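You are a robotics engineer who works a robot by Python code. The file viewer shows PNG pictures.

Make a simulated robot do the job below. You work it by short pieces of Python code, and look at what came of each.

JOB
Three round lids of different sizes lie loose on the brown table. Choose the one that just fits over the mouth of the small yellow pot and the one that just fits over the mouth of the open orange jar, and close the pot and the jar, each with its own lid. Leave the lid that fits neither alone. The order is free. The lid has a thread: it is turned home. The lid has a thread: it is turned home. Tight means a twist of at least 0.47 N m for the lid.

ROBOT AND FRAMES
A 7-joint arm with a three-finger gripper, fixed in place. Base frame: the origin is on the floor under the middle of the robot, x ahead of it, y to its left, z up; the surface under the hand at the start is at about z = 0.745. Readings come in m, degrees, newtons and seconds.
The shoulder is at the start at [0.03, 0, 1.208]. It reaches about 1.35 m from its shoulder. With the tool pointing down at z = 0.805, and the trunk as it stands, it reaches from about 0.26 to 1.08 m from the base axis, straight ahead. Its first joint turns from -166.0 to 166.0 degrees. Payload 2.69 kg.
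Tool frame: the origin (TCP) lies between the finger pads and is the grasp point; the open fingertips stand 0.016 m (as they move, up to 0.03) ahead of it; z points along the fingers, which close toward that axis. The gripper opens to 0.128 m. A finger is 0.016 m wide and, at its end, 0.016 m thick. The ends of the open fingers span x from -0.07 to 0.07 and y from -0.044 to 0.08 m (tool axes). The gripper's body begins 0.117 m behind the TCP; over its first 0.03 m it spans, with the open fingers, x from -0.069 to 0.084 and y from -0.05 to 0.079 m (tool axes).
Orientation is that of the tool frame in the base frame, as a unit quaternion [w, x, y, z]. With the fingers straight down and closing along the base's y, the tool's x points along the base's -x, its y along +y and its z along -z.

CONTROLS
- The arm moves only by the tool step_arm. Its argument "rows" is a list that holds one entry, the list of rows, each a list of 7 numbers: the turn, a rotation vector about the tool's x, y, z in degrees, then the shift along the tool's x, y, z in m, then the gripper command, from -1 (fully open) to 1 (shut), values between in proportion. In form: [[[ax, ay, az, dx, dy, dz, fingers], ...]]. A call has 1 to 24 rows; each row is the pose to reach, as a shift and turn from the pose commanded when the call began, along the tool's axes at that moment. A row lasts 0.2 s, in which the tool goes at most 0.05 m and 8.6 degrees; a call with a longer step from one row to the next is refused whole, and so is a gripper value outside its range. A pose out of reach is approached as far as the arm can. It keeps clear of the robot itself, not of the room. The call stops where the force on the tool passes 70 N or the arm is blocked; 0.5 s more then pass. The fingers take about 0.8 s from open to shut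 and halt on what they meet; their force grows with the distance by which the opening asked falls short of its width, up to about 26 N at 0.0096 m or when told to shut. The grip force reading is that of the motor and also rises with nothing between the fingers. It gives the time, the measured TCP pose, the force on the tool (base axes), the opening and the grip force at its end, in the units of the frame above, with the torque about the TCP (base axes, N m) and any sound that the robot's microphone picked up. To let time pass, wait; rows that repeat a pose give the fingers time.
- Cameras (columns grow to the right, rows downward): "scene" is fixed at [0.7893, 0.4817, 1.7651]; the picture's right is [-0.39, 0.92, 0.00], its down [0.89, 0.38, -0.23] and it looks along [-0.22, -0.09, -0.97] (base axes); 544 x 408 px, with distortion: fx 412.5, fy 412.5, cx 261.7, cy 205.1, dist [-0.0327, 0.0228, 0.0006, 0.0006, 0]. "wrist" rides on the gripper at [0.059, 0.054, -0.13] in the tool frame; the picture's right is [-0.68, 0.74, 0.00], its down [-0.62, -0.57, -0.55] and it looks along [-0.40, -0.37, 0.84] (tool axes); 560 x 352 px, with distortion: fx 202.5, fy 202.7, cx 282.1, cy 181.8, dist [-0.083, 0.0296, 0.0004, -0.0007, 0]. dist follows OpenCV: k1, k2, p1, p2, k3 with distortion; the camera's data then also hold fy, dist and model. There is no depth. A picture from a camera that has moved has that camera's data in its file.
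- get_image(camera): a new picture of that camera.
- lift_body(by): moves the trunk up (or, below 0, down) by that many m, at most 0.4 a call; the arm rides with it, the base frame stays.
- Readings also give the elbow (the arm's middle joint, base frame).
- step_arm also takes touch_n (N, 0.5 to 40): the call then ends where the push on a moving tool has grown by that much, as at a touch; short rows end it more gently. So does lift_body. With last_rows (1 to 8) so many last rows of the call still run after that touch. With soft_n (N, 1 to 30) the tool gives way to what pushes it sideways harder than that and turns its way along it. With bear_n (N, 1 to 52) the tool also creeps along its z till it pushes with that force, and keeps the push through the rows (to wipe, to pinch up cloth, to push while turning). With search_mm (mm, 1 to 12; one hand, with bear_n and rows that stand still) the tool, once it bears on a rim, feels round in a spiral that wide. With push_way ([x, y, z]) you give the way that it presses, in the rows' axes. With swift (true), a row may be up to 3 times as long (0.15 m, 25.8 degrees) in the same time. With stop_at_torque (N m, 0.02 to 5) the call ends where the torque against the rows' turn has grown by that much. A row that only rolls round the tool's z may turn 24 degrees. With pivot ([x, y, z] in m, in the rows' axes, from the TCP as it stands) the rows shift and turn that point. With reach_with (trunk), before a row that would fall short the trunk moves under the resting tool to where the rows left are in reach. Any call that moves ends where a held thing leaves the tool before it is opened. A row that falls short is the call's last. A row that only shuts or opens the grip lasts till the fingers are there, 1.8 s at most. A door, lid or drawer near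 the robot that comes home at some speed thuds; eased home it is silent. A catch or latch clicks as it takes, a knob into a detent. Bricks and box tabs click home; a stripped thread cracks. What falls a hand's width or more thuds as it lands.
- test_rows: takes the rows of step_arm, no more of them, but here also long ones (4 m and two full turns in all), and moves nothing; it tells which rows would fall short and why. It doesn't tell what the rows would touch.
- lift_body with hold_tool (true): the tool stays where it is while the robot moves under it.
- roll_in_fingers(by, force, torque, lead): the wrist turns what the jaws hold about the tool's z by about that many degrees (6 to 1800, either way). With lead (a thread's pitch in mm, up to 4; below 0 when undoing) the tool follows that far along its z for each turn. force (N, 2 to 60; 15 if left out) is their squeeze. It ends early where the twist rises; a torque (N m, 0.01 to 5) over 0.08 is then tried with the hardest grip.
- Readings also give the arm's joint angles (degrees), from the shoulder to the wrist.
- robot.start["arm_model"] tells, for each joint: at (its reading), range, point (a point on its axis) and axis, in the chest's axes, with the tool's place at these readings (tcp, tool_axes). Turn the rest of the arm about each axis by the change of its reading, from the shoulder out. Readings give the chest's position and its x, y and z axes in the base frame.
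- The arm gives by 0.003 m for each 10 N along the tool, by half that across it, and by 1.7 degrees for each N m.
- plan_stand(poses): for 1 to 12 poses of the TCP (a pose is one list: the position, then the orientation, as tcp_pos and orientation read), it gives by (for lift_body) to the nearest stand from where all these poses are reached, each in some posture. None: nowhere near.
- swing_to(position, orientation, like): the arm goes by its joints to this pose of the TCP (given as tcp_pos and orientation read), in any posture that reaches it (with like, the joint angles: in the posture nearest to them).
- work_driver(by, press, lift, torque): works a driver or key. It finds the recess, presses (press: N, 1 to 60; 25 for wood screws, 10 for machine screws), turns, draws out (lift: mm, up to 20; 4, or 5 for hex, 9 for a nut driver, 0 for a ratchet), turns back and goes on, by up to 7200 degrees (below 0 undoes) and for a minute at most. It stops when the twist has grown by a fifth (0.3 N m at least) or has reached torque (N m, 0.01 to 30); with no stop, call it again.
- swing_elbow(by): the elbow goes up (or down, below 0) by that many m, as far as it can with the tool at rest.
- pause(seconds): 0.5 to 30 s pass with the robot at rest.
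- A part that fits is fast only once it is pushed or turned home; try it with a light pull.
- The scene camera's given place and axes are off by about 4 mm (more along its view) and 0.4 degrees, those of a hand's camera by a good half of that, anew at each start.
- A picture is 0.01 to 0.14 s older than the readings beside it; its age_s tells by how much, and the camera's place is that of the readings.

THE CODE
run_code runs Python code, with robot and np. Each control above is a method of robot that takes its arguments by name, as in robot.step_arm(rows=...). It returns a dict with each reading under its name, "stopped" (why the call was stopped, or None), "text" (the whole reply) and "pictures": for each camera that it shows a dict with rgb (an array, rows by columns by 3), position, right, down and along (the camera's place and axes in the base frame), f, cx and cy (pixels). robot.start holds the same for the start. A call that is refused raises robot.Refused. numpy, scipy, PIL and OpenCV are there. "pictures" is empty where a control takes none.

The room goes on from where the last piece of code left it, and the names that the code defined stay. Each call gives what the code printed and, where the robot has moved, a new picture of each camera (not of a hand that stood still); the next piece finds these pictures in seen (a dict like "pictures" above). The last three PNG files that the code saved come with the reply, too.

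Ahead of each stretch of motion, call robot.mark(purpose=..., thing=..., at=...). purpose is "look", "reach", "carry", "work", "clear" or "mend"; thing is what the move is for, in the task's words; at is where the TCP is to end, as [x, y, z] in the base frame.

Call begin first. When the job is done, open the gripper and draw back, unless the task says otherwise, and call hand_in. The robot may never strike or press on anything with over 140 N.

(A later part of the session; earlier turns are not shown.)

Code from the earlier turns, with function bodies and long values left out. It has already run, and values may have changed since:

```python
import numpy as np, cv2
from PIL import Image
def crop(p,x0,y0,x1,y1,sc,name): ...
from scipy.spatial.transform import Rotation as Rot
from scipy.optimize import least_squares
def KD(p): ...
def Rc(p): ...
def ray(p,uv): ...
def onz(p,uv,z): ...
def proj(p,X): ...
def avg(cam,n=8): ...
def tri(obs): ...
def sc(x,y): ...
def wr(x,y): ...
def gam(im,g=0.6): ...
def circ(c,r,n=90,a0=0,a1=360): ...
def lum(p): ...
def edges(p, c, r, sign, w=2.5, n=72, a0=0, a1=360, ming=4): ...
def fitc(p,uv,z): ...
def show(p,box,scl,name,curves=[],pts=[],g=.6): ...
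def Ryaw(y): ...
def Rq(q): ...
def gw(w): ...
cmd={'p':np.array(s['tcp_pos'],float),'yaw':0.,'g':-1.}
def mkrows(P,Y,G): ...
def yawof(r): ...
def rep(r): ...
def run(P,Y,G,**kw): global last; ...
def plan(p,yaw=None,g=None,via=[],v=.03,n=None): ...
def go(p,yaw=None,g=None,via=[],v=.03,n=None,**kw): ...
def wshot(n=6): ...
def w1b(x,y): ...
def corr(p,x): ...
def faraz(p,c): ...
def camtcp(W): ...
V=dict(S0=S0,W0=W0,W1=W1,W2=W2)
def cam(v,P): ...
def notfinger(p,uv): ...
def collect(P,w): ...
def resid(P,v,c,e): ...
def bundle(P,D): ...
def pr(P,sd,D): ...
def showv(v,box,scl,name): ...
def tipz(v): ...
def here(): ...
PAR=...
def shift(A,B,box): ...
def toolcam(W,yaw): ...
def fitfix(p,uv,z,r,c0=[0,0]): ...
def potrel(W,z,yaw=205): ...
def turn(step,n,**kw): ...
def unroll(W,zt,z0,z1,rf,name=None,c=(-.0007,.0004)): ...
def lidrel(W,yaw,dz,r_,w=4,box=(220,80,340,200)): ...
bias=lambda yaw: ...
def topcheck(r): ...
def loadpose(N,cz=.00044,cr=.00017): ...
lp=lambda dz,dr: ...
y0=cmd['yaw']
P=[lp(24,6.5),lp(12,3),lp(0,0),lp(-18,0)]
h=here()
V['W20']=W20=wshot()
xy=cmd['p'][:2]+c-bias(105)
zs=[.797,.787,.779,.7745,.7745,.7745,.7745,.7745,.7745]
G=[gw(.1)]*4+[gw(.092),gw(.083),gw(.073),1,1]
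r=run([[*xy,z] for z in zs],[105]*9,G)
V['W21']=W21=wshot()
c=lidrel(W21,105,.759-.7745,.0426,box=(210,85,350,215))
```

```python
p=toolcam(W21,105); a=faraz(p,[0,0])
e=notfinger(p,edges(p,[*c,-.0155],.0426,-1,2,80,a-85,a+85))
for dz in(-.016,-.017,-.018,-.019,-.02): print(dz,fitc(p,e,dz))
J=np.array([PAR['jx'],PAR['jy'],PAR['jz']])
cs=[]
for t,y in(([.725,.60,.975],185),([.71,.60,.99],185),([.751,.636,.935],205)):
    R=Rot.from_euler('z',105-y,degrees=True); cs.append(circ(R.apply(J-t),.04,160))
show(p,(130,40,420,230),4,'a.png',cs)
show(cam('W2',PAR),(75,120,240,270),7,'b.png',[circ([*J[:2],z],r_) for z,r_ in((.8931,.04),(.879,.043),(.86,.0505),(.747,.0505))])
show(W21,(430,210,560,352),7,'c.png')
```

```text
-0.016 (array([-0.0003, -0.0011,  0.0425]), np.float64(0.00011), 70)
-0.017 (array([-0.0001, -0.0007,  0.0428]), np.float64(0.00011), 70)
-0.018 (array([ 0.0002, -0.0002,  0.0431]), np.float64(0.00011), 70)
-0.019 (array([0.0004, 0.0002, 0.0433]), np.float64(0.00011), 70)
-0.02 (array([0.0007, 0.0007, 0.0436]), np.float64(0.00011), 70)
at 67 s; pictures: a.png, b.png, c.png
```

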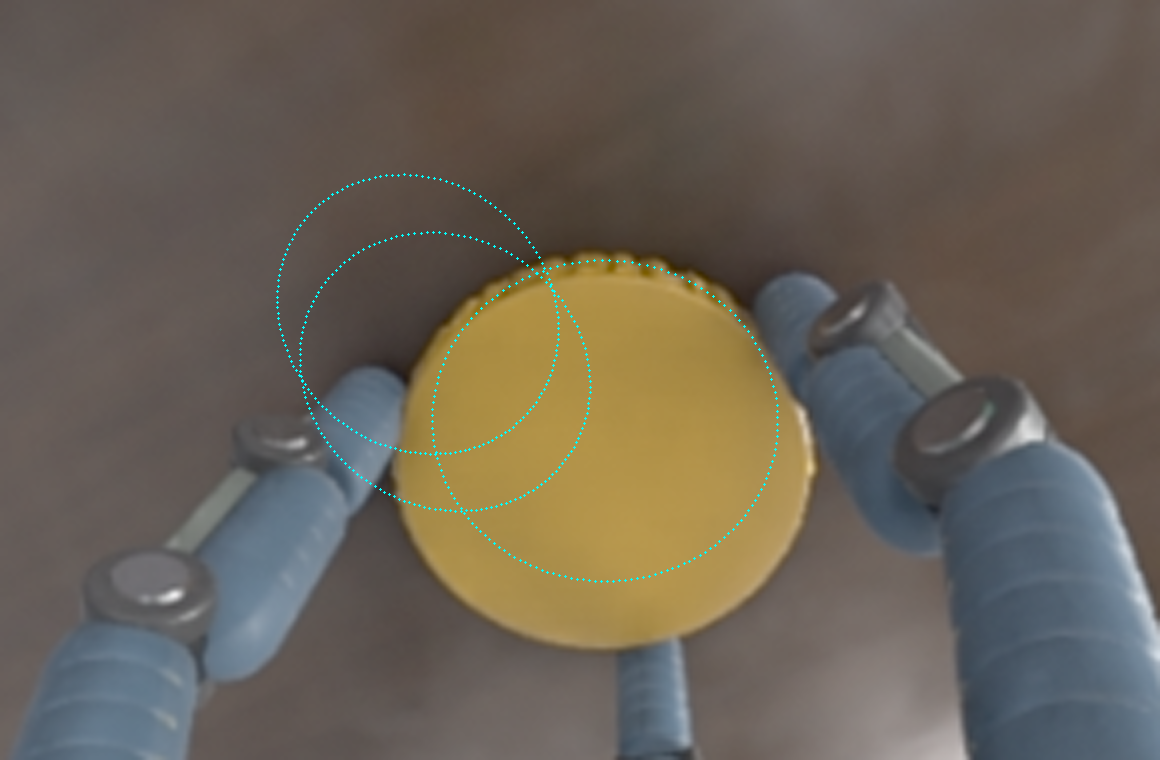

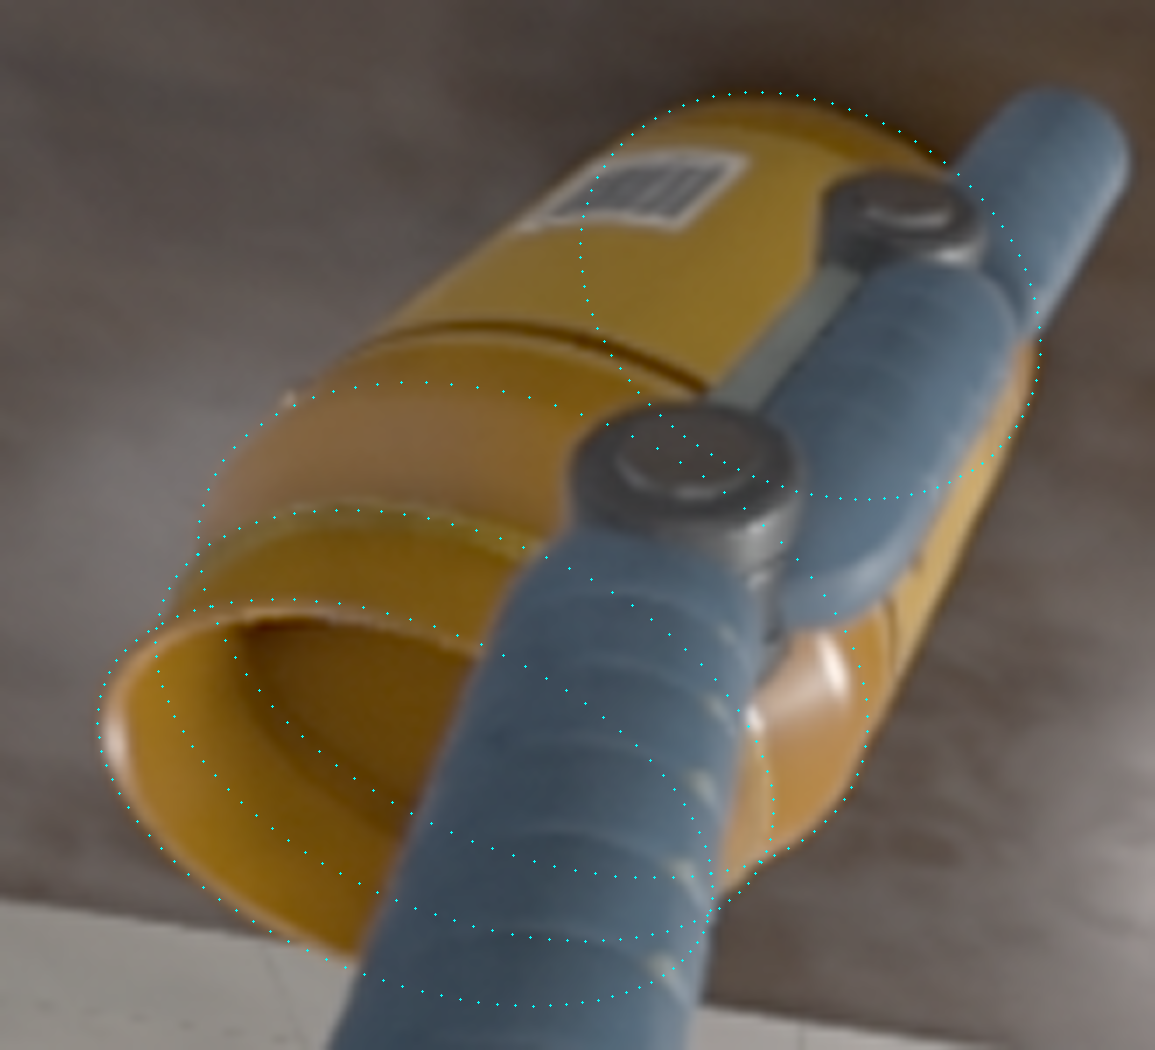

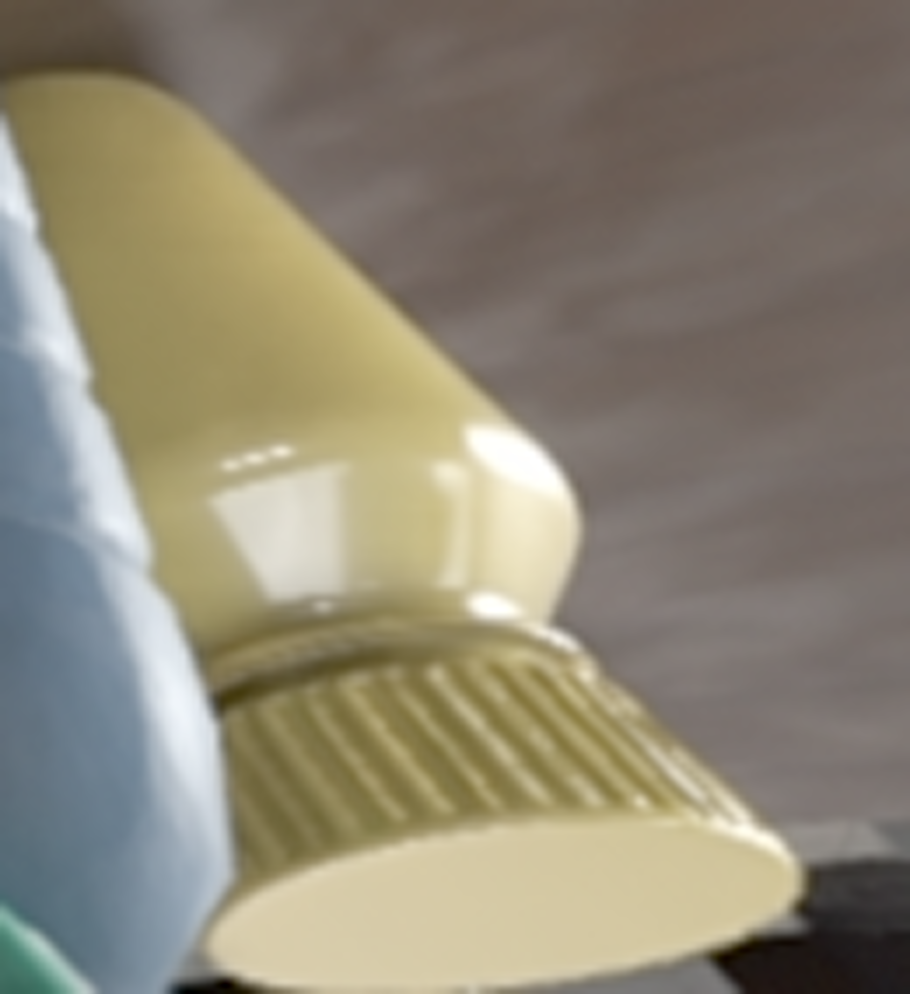

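```python
robot.mark(purpose='carry',thing='the orange lid onto the open orange jar',at=[.751,.636,.915])
P,Y,G=plan([.72,.595,.985],yaw=190,via=[[*cmd['p'][:2],.90],[.655,.45,1.0]],v=.03)
d=np.hypot(P[:,0]-J[0],P[:,1]-J[1]); assert all((d>.13)|(P[:,2]-.03>.92))
r=run(P,Y,G)
V['W22']=W22=wshot(); print(camtcp(W22),cmd)
print('lid in hand',shift(W21,W22,(240,170,325,208)))
p=toolcam(W22,190); c0=J-cmd['p']; a=faraz(p,c0)
e=edges(p,c0,PAR['jri'],1,3,120,0,360)
m=np.zeros((352,560),np.uint8); cv2.fillPoly(m,[proj(p,circ([0,0,-.024],.049)).astype(np.int32)],1)
notlid=lambda e: e[m[e[:,1].round().astype(int),e[:,0].round().astype(int)]==0]
e=notlid(notfinger(p,e)); print(c0,fitc(p,e,c0[2]),fitfix(p,e,c0[2],PAR['jri'],c0[:2]))
show(p,(170,50,340,210),7,'a.png',[circ(c0,PAR['jri']),circ([*c0[:2],.747-.985],.05)],[e])
```

```text
t 70.6 p [0.7211, 0.5939, 0.9845] yaw 189.9 tilt [-0.21 -0.25] F [-0.8, -0.3, 1.7] T [-0.02, -0.03, 0.01] w 0.0843 gf 24.7 stop None j [-40.7, 43.6, 19.4, 58.7, -0.1, 58.7, -149.0]
   > joints allow a turn about the tool's z of: [320.0, -20.0]
wrist noise 2.6887620977422375
(array([0.72  , 0.5924, 0.9846]), np.float64(-170.24), array([-0.23, -0.27])) {'p': array([0.72 , 0.595, 0.985]), 'yaw': 190.0, 'g': 1.0}
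lid in hand (array([-0.53,  0.46]), 0.961)
[ 0.03099377  0.04091619 -0.09192516] (array([0.0301, 0.0441, 0.0373]), np.float64(0.00013), 49) (array([30.55, 44.1 ]), np.float64(0.16), 49)
at 71 s; pictures: scene, wrist, a.png
```

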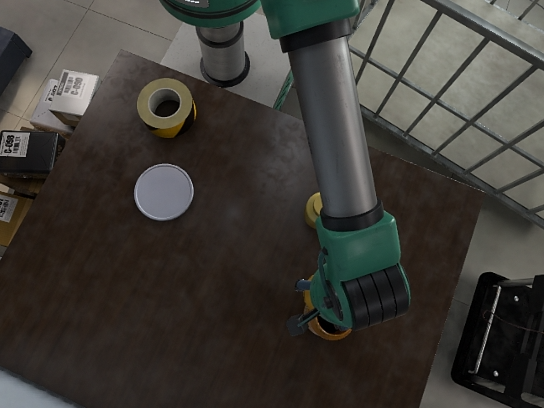

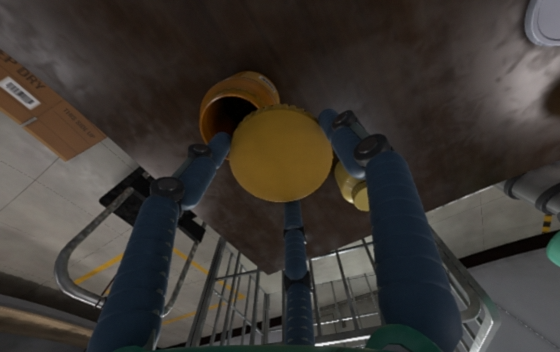

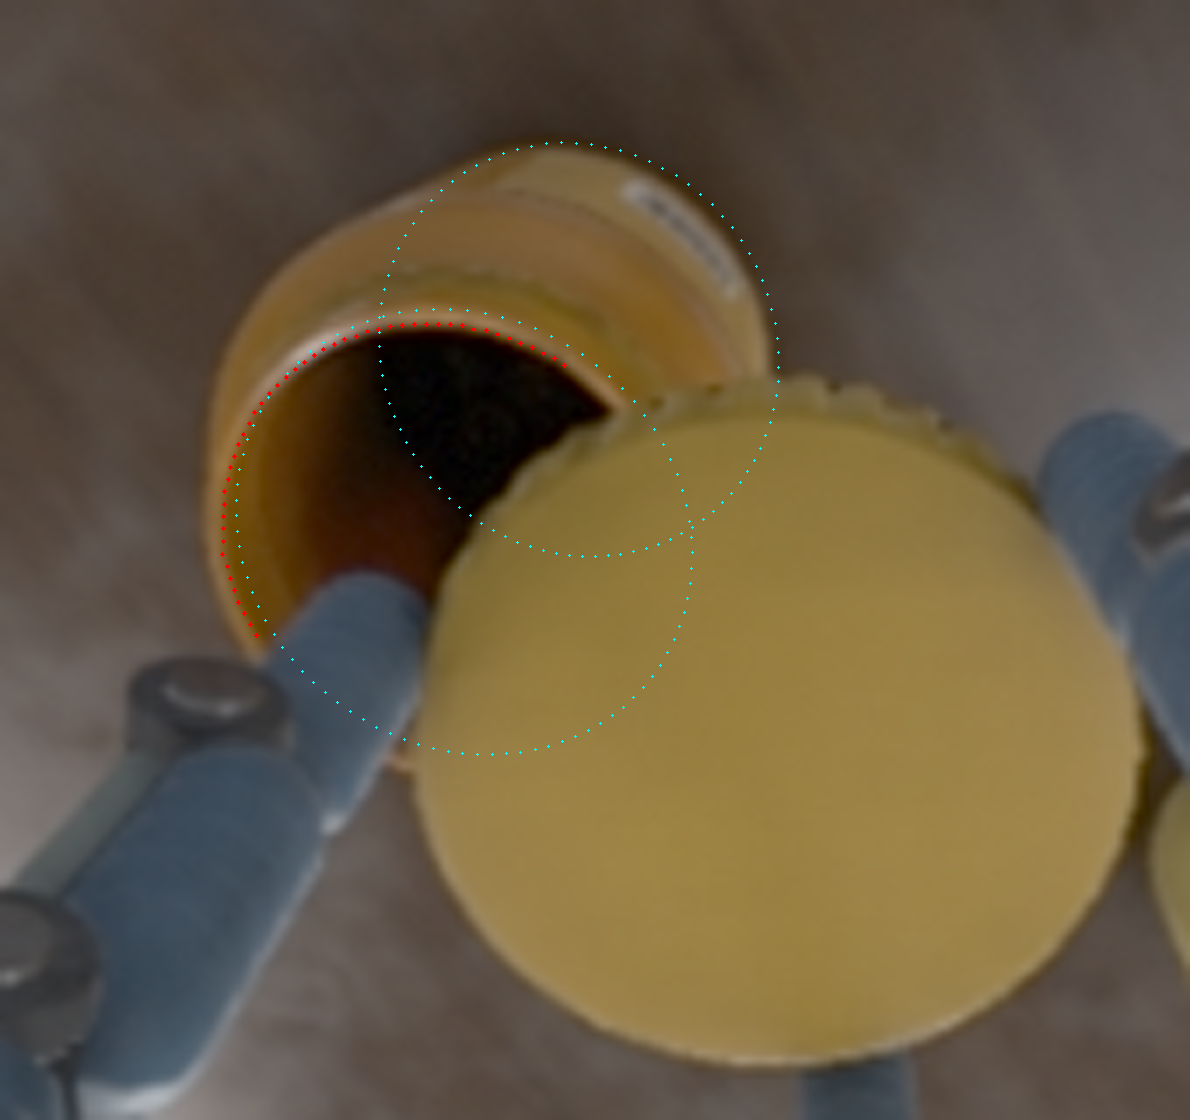

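```python
e=notfinger(p,edges(p,[0,0,-.019],.0433,-1,3,80,faraz(p,[0,0])-60,faraz(p,[0,0])+60)); print('lid',fitfix(p,e,-.019,.0433))
r=go([.7506,.6380,.931],yaw=203,via=[[.7506,.638,.965]],v=.02)
V['W23']=W23=wshot(10); print(camtcp(W23))
p=toolcam(W23,203); z=(r['tcp_pos'][2]+camtcp(W23)[0][2]+.931)/3
e=notfinger(p,edges(p,[0,0,-.019],.0433,-1,3,80,faraz(p,[0,0])-85,faraz(p,[0,0])+85)); print('lid',fitfix(p,e,-.019,.0433))
show(p,(215,70,345,210),8,'a.png',[circ([0,0,zz-z],r_) for zz,r_ in((.8775,.043),(.747,.0495))],[e])
show(toolcam(W22,190),(190,60,300,160),10,'b.png',[circ([.03055,.0441,zz-.985],r_) for zz,r_ in((.8775,.043),(.747,.0495),(.845,.0497))])
```

```text
lid (array([-0.41,  0.62]), np.float64(0.13), 70)
t 72.0 p [0.7491, 0.6398, 0.9323] yaw 203.1 tilt [ 0.02 -0.11] F [-0.8, 0.4, 0.8] T [0.0, -0.01, 0.0] w 0.0843 gf 24.5 stop None j [-41.6, 53.7, 16.4, 49.3, -0.1, 60.6, -161.4]
   > joints allow a turn about the tool's z of: [330.0, -10.0]
wrist noise 3.177717934381704
(array([0.7482, 0.6374, 0.9315]), np.float64(-156.91), array([ 0.08, -0.04]))
lid (array([-0.49,  0.61]), np.float64(0.14), 75)
at 72 s; pictures: scene, wrist, a.png, b.png
```

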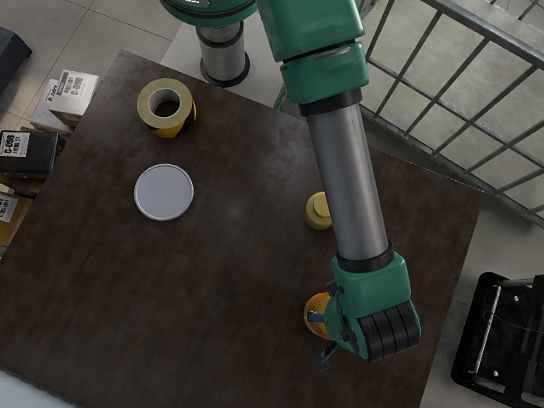

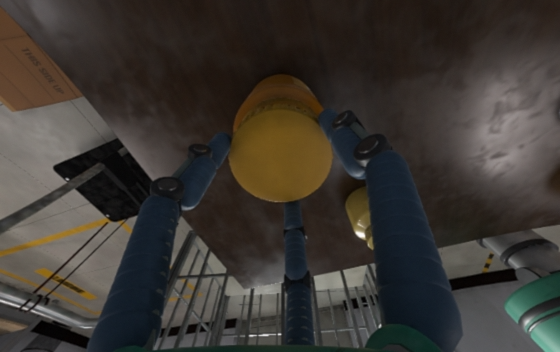

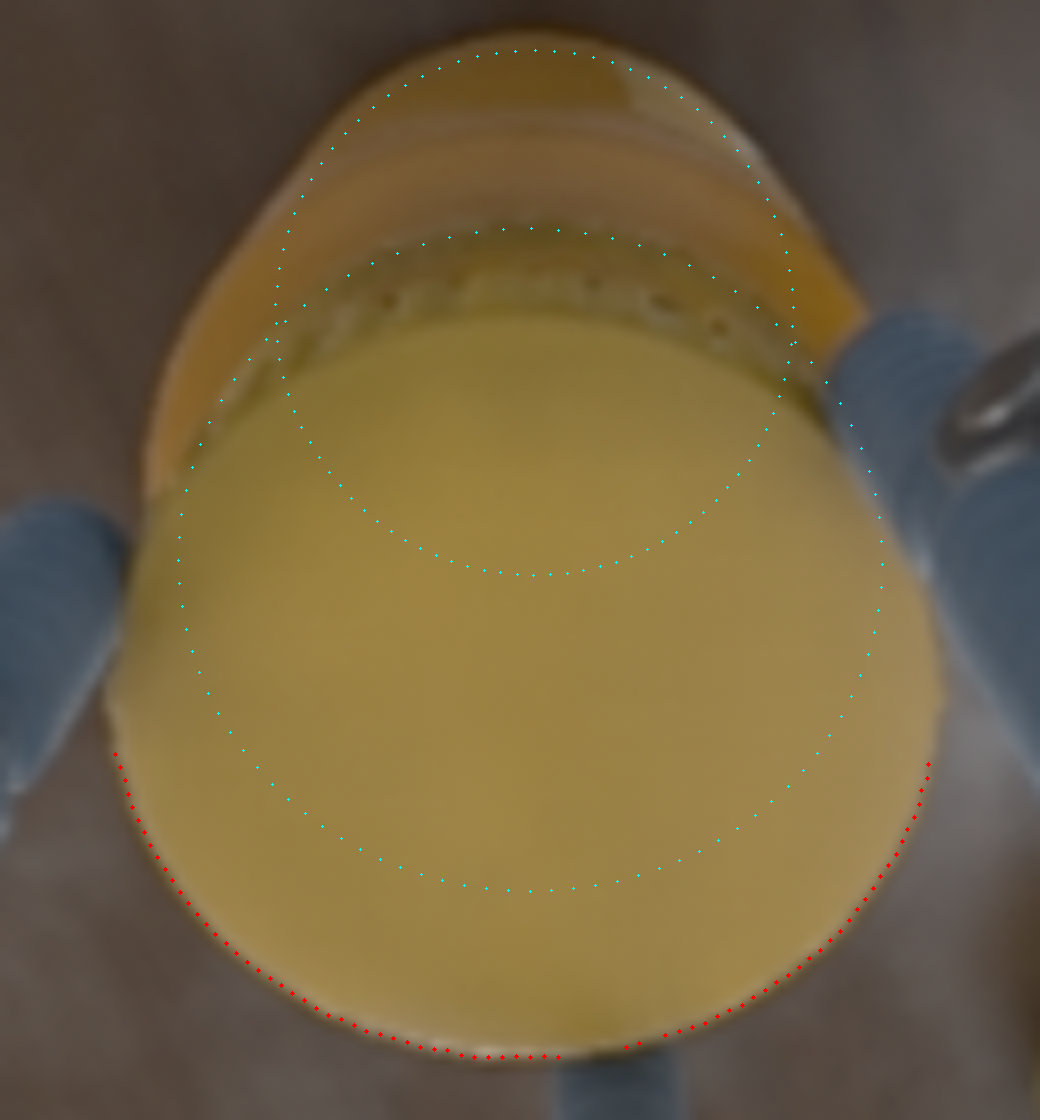

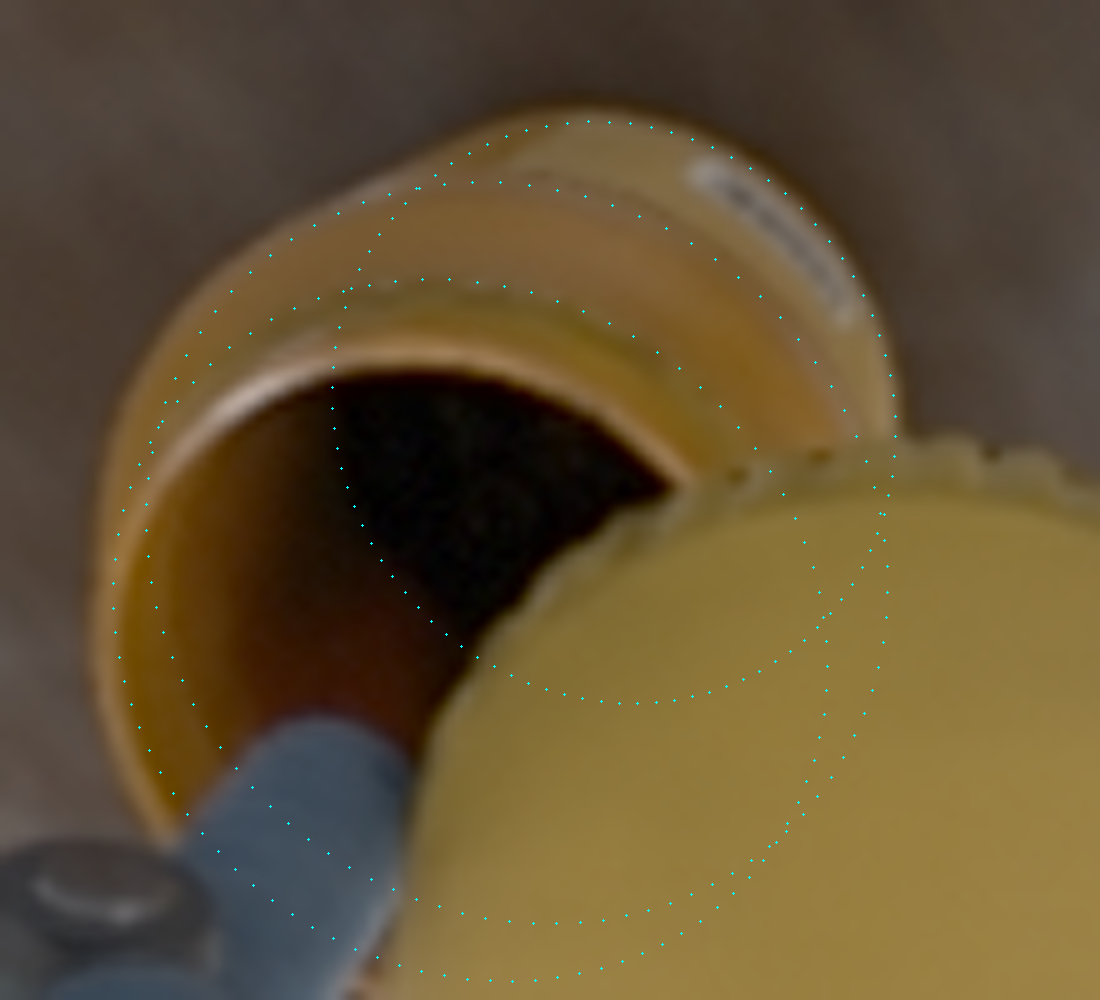

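```python
def silpts(p,c,R,z0,z1,side,n=25):
    o=p['position'][:2]-c; d=np.linalg.norm(o); a=np.degrees(np.arctan2(o[1],o[0])+side*np.arccos(R/d))
    E=[edges(p,[*c,z_],R,-1,3.5,1,a,a+.01,ming=2) for z_ in np.linspace(z0,z1,n)]
    return notfinger(p,np.vstack(E))
def raydist(p,uv,c):
    d=ray(p,uv)[:,:2]; d/=np.linalg.norm(d,axis=1,keepdims=True); o=np.array(c)-p['position'][:2]
    return np.abs(d[:,0]*o[1]-d[:,1]*o[0])
q=toolcam(W22,190); c22=np.array([.03055,.0441])
for sd_,z0,z1 in((1,.77,.85),(-1,.755,.79)):
    e=silpts(q,c22,.05,z0-.985,z1-.985,sd_); print('W22',sd_,len(e),np.median(raydist(q,e,c22)))
for v in('W1','W2','W3','W4'):
    q=cam(v,PAR); o=[]
    for sd_ in(1,-1):
        e=silpts(q,J[:2],.05,.76,.85,sd_); o.append((len(e),np.median(raydist(q,e,J[:2])).round(5)) if len(e) else None)
    print(v,o)
def jarrel(W,yaw,z,R=.05):
    p=toolcam(W,yaw); c=np.zeros(2)
    E=[silpts(p,c,R,.79-z,.85-z,s_) for s_ in(1,-1)]; e=np.vstack(E)
    f=least_squares(lambda c:raydist(p,e,c)-R,c,loss='soft_l1',f_scale=.0002); a=faraz(p,[0,0])+180
    e2=edges(p,[*f.x,.8775-z],.043,1,2,50,a-40,a+40,ming=1.5); e3=edges(p,[*f.x,.749-z],R,-1,3,50,a-45,a+45,ming=2)
    print('sides',(f.x*1e3).round(2),np.std(f.fun)*1e3,[len(k) for k in E],'bead',fitfix(p,e2,.8775-z,.043) if len(e2)>4 else None,'base',fitfix(p,e3,.749-z,R))
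    show(p,(215,65,345,150),9,'a.png',[],[e,e2,e3]); return f.x
cj=jarrel(W23,203,z)
q=toolcam(W22,190); a=faraz(q,c22)+180
e2=edges(q,[*c22,.8775-.985],.043,1,2,50,a-10,a+50,ming=1.5); print('bead r in W22',np.median(np.linalg.norm(onz(q,e2,.8775-.985)[:,:2]-c22,axis=1)),len(e2))
```

```text
W22 1 25 0.051317150856225985
W22 -1 13 0.05252826930280421
W1 [(25, np.float64(0.05121)), None]
W2 [(24, np.float64(0.05086)), (25, np.float64(0.05014))]
W3 [(22, np.float64(0.05045)), (14, np.float64(0.05021))]
W4 [(18, np.float64(0.05075)), (3, np.float64(0.0498))]
sides [ 2.43 -1.  ] 0.3061046858853472 [25, 25] bead (array([ 1.25, -0.34]), np.float64(0.97), 20) base (array([ 2.29, -0.37]), np.float64(0.21), 50)
bead r in W22 0.04267840845777058 46
at 72 s; pictures: a.png
```

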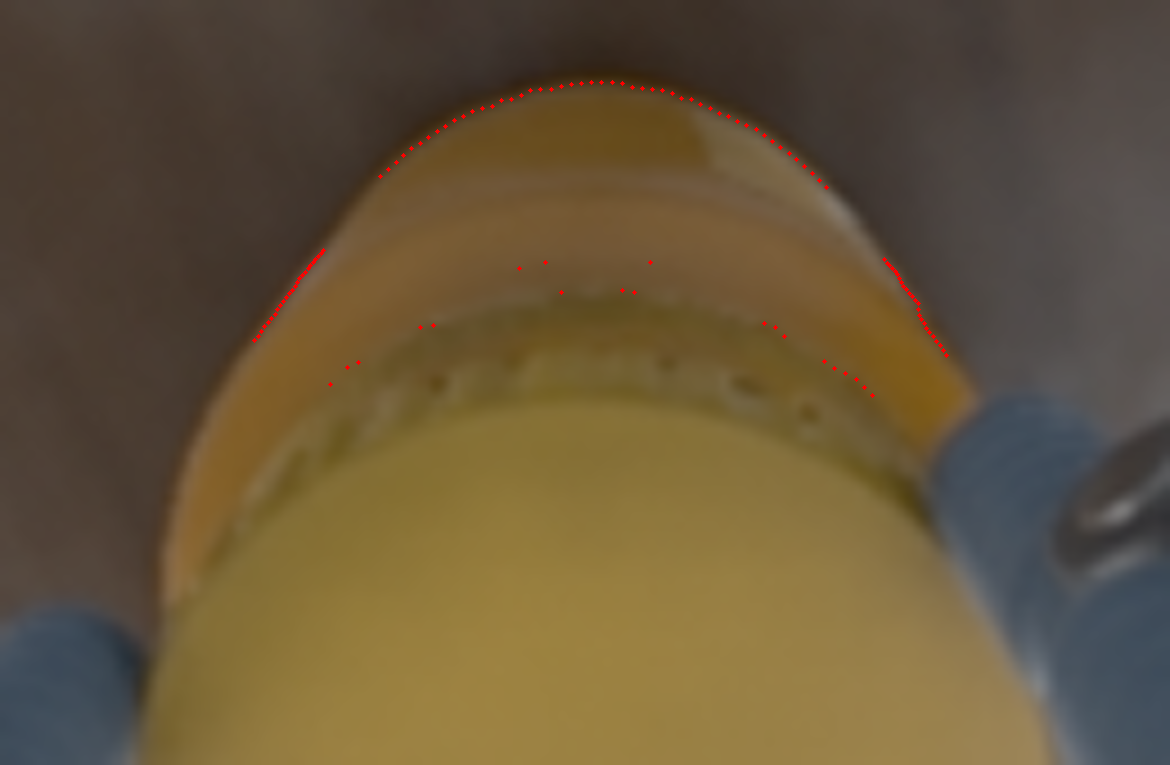

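```python
xy0=cmd['p'][:2].copy(); dxy=np.array([.0018,-.001])
zs=[.929,.927,.9255,.924,.9225,.921,.9195,.918,.9165,.915,.9135,.912,.9105,.909]
P=[[*(xy0+dxy*min(1,u)),z_] for z_,u in zip(zs,[.4,.75,.95]+[1]*20)]
r=run(P,[203]*len(P),[1]*len(P),touch_n=3)
W24=wshot(10); print(camtcp(W24)); z=(r['tcp_pos'][2]+camtcp(W24)[0][2])/2
cj=jarrel(W24,203,z,.0506)
```

```text
t 73.7 p [0.7532, 0.6361, 0.9237] yaw 203.0 tilt [-0.09 -0.14] F [-0.7, 0.4, -0.7] T [-0.03, -0.02, -0.02] w 0.0843 gf 24.5 stop stopped in row 6: the force on the tool changed by as much as was asked; the commanded pose now lies on the row's line, as far along as the tool got j [-41.4, 54.4, 16.4, 48.9, -0.1, 60.4, -161.5]
   > joints allow a turn about the tool's z of: [330.0, -10.0]
   > stopped in row 6: the force on the tool changed by as much as was asked; the commanded pose now lies on the row's line, as far along as the tool got
wrist noise 2.70554061855879
(array([0.7533, 0.6356, 0.9237]), np.float64(-157.01), array([ 0.02, -0.14]))
sides [-1.46  0.3 ] 0.14967343082822493 [25, 25] bead (array([-2.3 ,  0.22]), np.float64(0.75), 20) base (array([-1.59,  0.8 ]), np.float64(0.11), 50)
at 74 s; pictures: scene, wrist, a.png
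```

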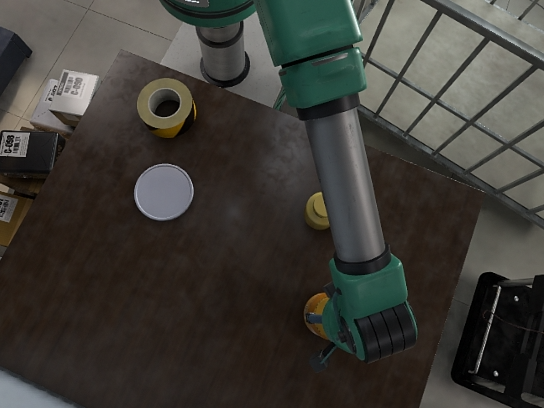

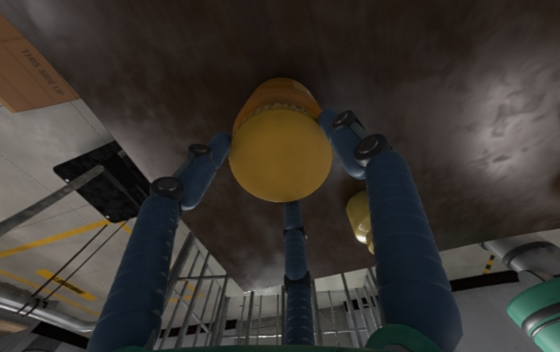

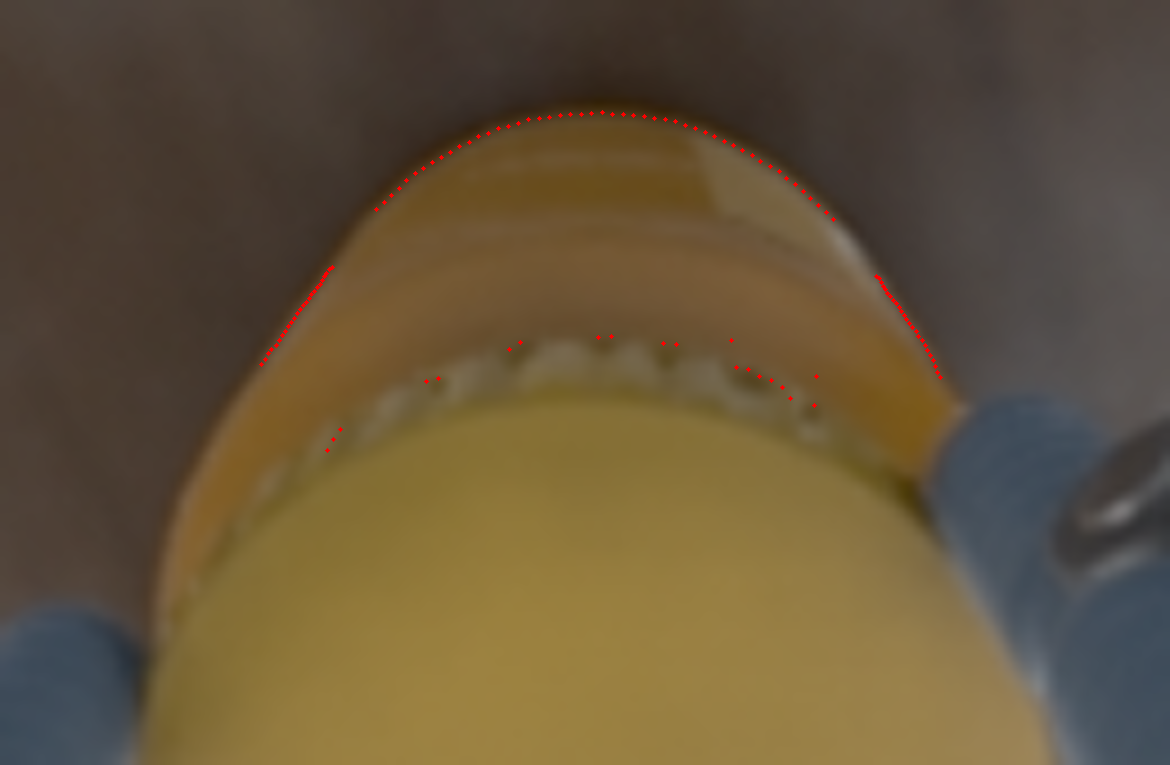

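```python
robot.mark(purpose='work',thing='seat the orange lid on the orange jar and screw it tight',at=[.751,.6365,.914])
cmd['p'][2]=.923; p0=cmd['p'].copy()
P=[p0+np.array([-.0018,0,0])*u for u in(.15,.3,.45,.6,.75,.9,1,1,1)]
r=run(P,[203]*len(P),[1]*len(P),bear_n=4)
W25=wshot(10); print(camtcp(W25)); z=(r['tcp_pos'][2]+camtcp(W25)[0][2])/2
cj=jarrel(W25,203,z,.0506)
```

```text
t 75.7 p [0.7506, 0.6379, 0.9227] yaw 203.0 tilt [-0.11 -0.02] F [1.2, -1.0, 4.0] T [0.06, 0.13, -0.03] w 0.0843 gf 24.6 stop None j [-41.4, 54.3, 16.4, 49.0, 0.1, 60.3, -161.6]
   > mean force: [0.45, 0.09, 4.02]
   > joints allow a turn about the tool's z of: [330.0, -10.0]
wrist noise 1.8236779946456791
(array([0.7504, 0.6348, 0.9227]), np.float64(-156.97), array([-0.22, -0.09]))
sides [-0.61  0.02] 0.22076103718021167 [25, 25] bead (array([0.38, 2.61]), np.float64(1.09), 20) base (array([-0.11,  0.44]), np.float64(0.18), 50)
at 76 s; pictures: scene, wrist, a.png
```

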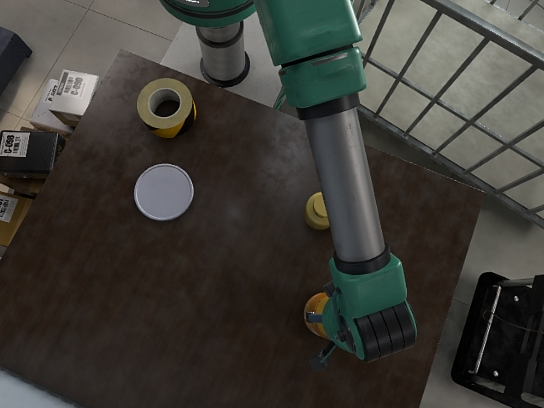

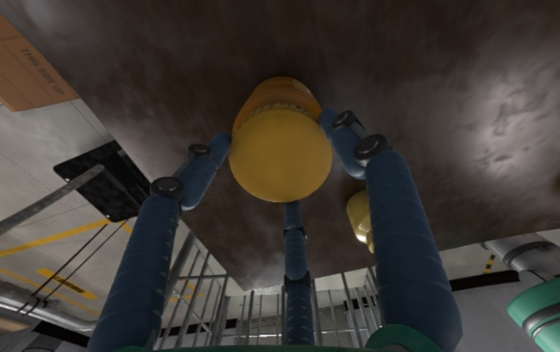

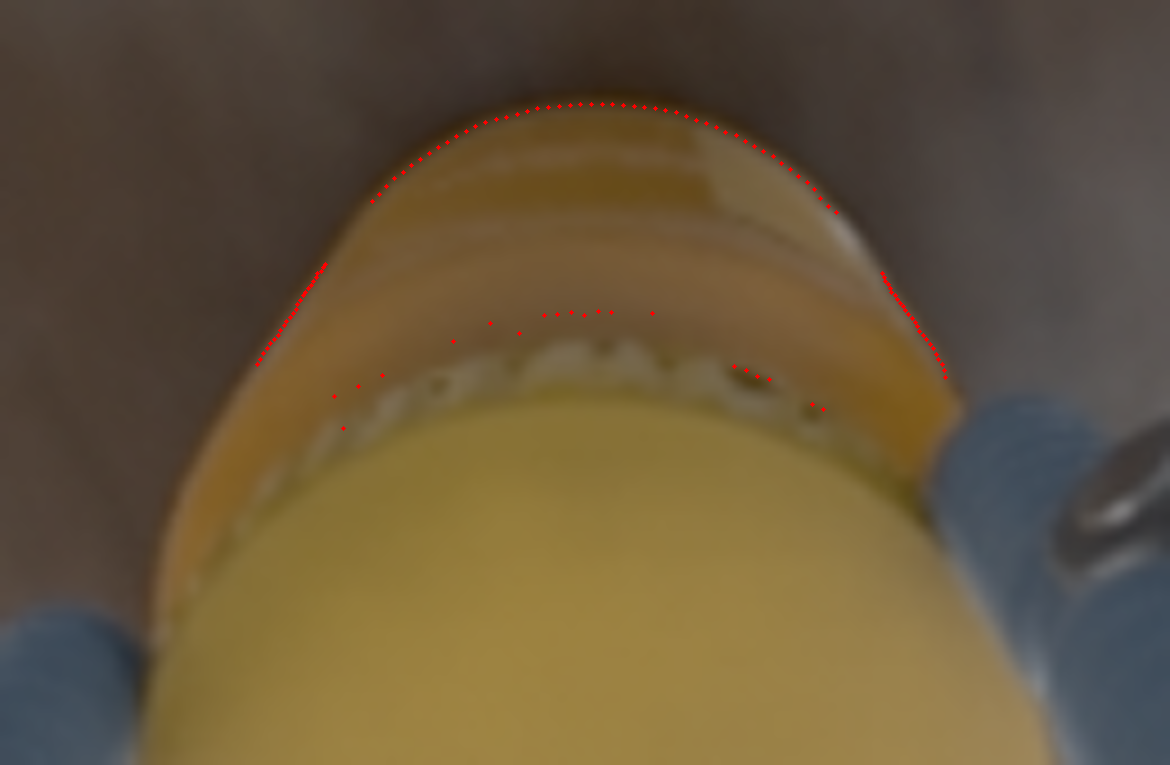

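```python
p0=cmd['p'].copy()
P=[p0+np.array([-.0013,.0004,0])*u for u in(.17,.33,.5,.67,.83,1,1,1)]
r=run(P,[203]*len(P),[1]*len(P),bear_n=3.5)
W26=wshot(10); print(camtcp(W26)); z=(r['tcp_pos'][2]+camtcp(W26)[0][2])/2
cj=jarrel(W26,203,z,.0506)
```

```text
t 77.5 p [0.7486, 0.6369, 0.924] yaw 203.0 tilt [-0.11 -0.02] F [0.2, 0.3, 3.7] T [0.05, 0.08, -0.01] w 0.0843 gf 25.2 stop None j [-41.5, 54.0, 16.6, 49.3, 0.1, 60.1, -161.5]
   > mean force: [0.48, 0.1, 3.56]
   > joints allow a turn about the tool's z of: [330.0, -10.0]
wrist noise 3.7294065850004463
(array([0.7481, 0.6365, 0.9243]), np.float64(-157.02), array([-0.09, -0.  ]))
sides [ 0.46 -0.17] 0.3286309857141894 [25, 25] bead (array([1.59, 0.04]), np.float64(0.48), 35) base (array([1.55, 0.04]), np.float64(0.2), 50)
at 78 s; pictures: scene, wrist, a.png
```

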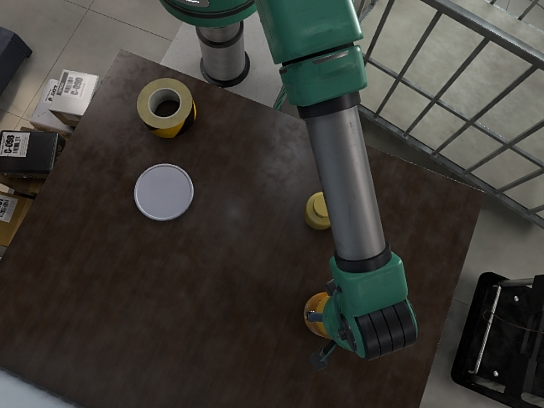

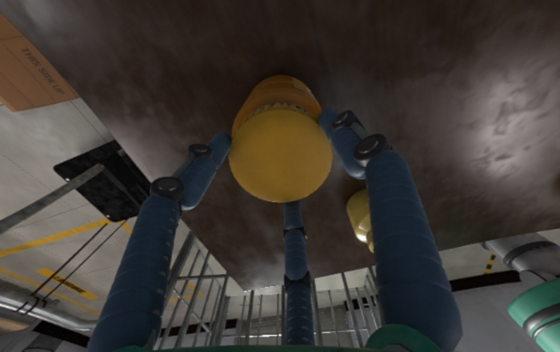

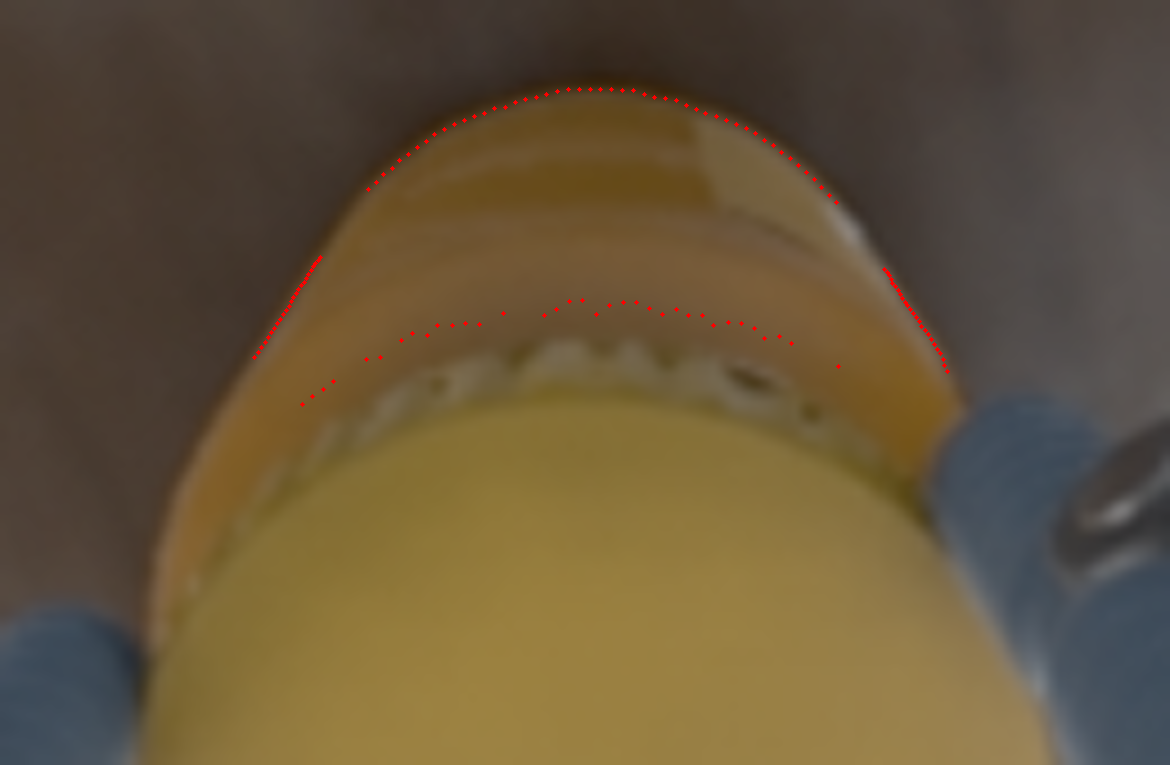

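```python
for W in (W23,W24,W25,W26):
    z=(W['tcp'][2]+camtcp(W)[0][2])/2; z=.9315 if W is W23 else .9233
    p=toolcam(W,203); a=faraz(p,[0,0])+180
    e=notfinger(p,edges(p,[0,0,.86-z],.0506,-1,3,30,a+62,a+85,ming=2))
    ed=edges(p,[0,0,.843-z],.0506,-1,3,40,a-25,a+25,ming=1)
    print((W['tcp']+camtcp(W)[0])/2,'shoulder r',np.median(np.linalg.norm(onz(p,e,.86-z)[:,:2],axis=1)),len(e),'band',np.median(np.linalg.norm(onz(p,ed,.843-z)[:,:2],axis=1)))
print([shift(W24,W,(342,180,376,250)) for W in(W25,W26)],[shift(W24,W,(240,170,325,208)) for W in(W25,W26)])
def enh(W): 
    a=W['f32'][68:135,225:335]; a=(a-a.mean())/a.std()*60+110; return cv2.resize(a.clip(0,255).astype(np.uint8),None,fx=6,fy=6,interpolation=cv2.INTER_CUBIC)
Image.fromarray(np.vstack([np.hstack([enh(W23),enh(W25)]),np.hstack([enh(W24),enh(W26)])])).save('a.png')
```

```text
[0.74865 0.6386  0.9319 ] shoulder r 0.05089709753637868 30 band 0.04813517728376947
[0.75325 0.63585 0.9237 ] shoulder r 0.04961625398501307 29 band 0.04821182508728105
[0.7505  0.63635 0.9227 ] shoulder r 0.04991135272916555 29 band 0.04843843599329206
[0.74835 0.6367  0.92415] shoulder r 0.0502614666142856 28 band 0.04867513601445127
[(array([ 0.15, -0.39]), 0.999), (array([ 0.18, -1.  ]), 0.997)] [(array([-0.08,  0.15]), 0.999), (array([-0.06,  0.23]), 0.999)]
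at 78 s; pictures: a.png
```

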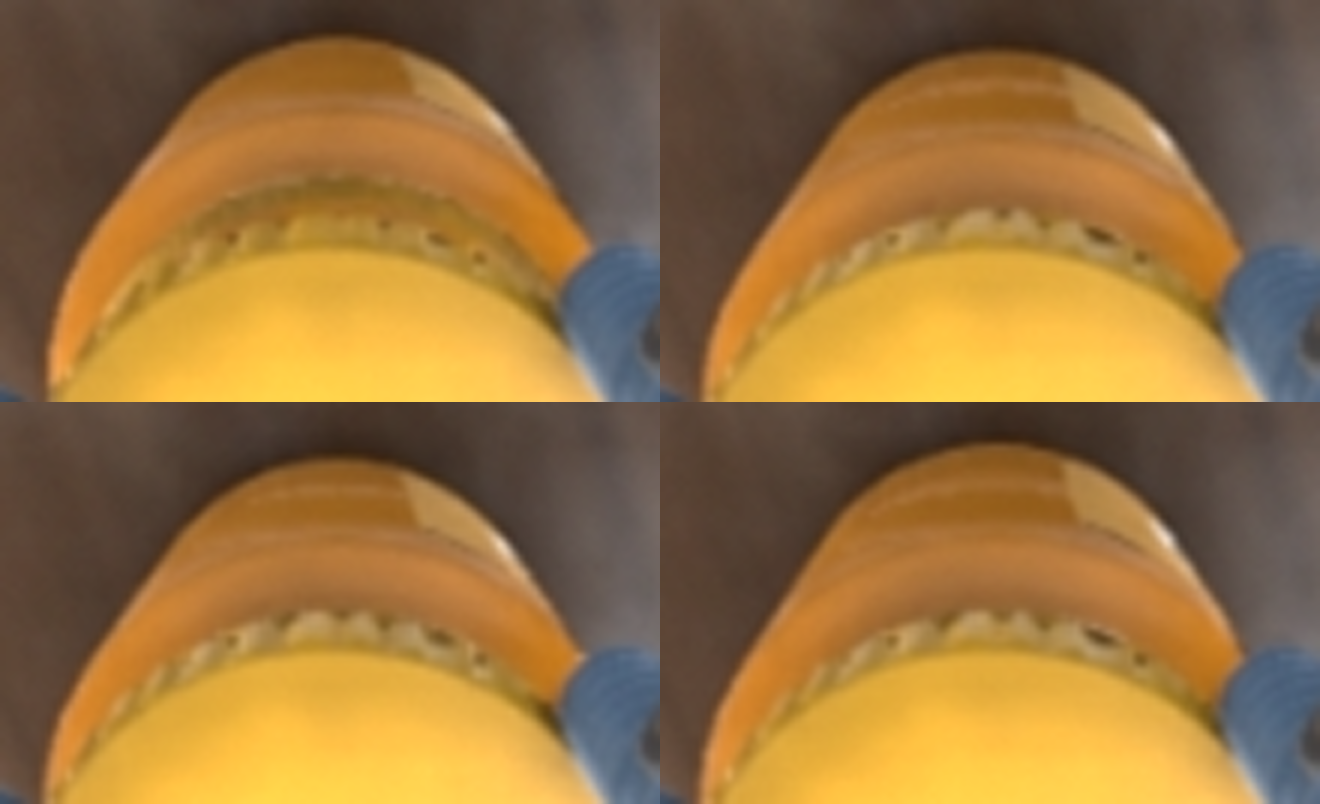

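```python
robot.mark(purpose='mend',thing='centre the orange lid over the orange jar',at=[.751,.6365,.925])
cmd['p'][2]=.9215
P=[[.7500,.6374,.9215],[.7507,.6373,.922],[.7512,.6373,.9232],[.7514,.6373,.9245],[.7514,.6373,.9252]]
r=run(P,[203]*len(P),[1]*len(P))
W27=wshot(10); print(camtcp(W27)); z=(r['tcp_pos'][2]+camtcp(W27)[0][2])/2
cj=jarrel(W27,203,z,.0506)
p=toolcam(W27,203); e=notfinger(p,edges(p,[0,0,-.0177],.043,-1,3,80,faraz(p,[0,0])-85,faraz(p,[0,0])+85)); print('lid',fitfix(p,e,-.0177,.043))
```

```text
t 78.9 p [0.7511, 0.6374, 0.9249] yaw 203.0 tilt [-0.09 -0.14] F [-0.4, 1.2, 0.8] T [0.01, -0.02, 0.03] w 0.0843 gf 24.7 stop None j [-41.5, 54.2, 16.4, 49.1, -0.1, 60.4, -161.4]
   > joints allow a turn about the tool's z of: [330.0, -10.0]
wrist noise 2.339824256746294
(array([0.7512, 0.6361, 0.9255]), np.float64(-156.91), array([-0.06, -0.22]))
sides [-0.52  0.21] 0.1765676243957916 [25, 25] bead (array([-1.33,  0.62]), np.float64(0.49), 39) base (array([-0.71,  0.78]), np.float64(0.15), 50)
lid (array([-0.07,  0.43]), np.float64(0.15), 73)
at 79 s; pictures: scene, wrist, a.png
```

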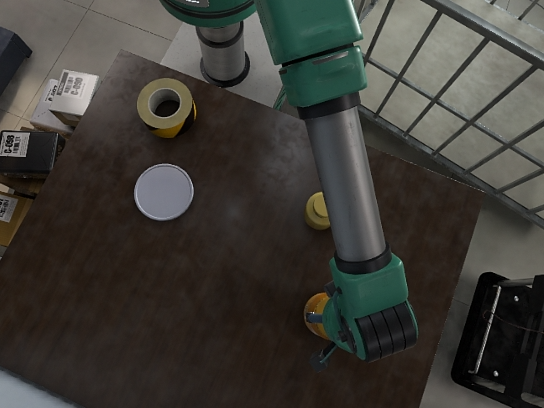

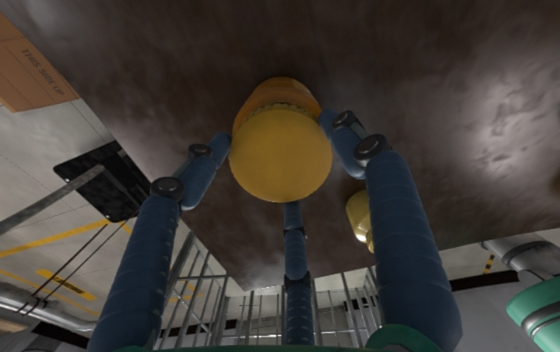

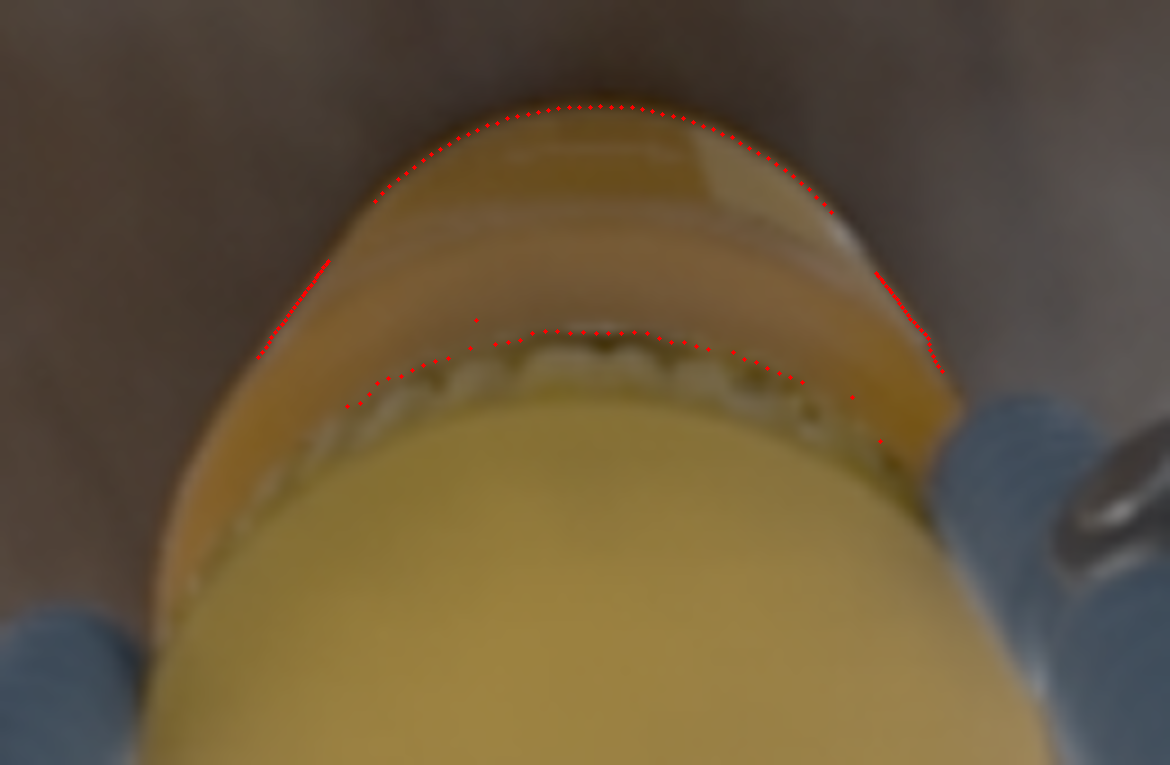

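```python
robot.mark(purpose='work',thing='seat the orange lid on the orange jar and screw it tight',at=[.7505,.6367,.914])
zs=[.9252,.925,.9242,.923,.9218,.9205,.919,.9175,.916,.9145,.913,.9115]
P=[[.7510 if i==0 else .7506,.6374,z_] for i,z_ in enumerate(zs)]
r=run(P,[203]*len(P),[1]*len(P),touch_n=3)
W28=wshot(10); print(camtcp(W28)); z=(r['tcp_pos'][2]+camtcp(W28)[0][2])/2
cj=jarrel(W28,203,z,.0506)
```

```text
t 81.7 p [0.7503, 0.6365, 0.9156] yaw 203.0 tilt [-0.07 -0.25] F [0.4, -0.4, 0.1] T [-0.04, 0.02, 0.0] w 0.0843 gf 25.0 stop stopped in row 12: the force on the tool changed by as much as was asked; the commanded pose now lies on the row's line, as far along as the tool got j [-41.5, 54.6, 16.7, 49.0, -0.2, 59.8, -161.3]
   > joints allow a turn about the tool's z of: [330.0, -10.0]
   > stopped in row 12: the force on the tool changed by as much as was asked; the commanded pose now lies on the row's line, as far along as the tool got
wrist noise 2.790483923202871
(array([0.7507, 0.6362, 0.9145]), np.float64(-157.09), array([ 0.01, -0.19]))
sides [0.29 0.08] 0.19961900317579007 [25, 25] bead (array([0.05, 0.28]), np.float64(0.34), 36) base (array([-0.15,  0.74]), np.float64(0.16), 50)
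at 82 s; pictures: scene, wrist, a.png
```

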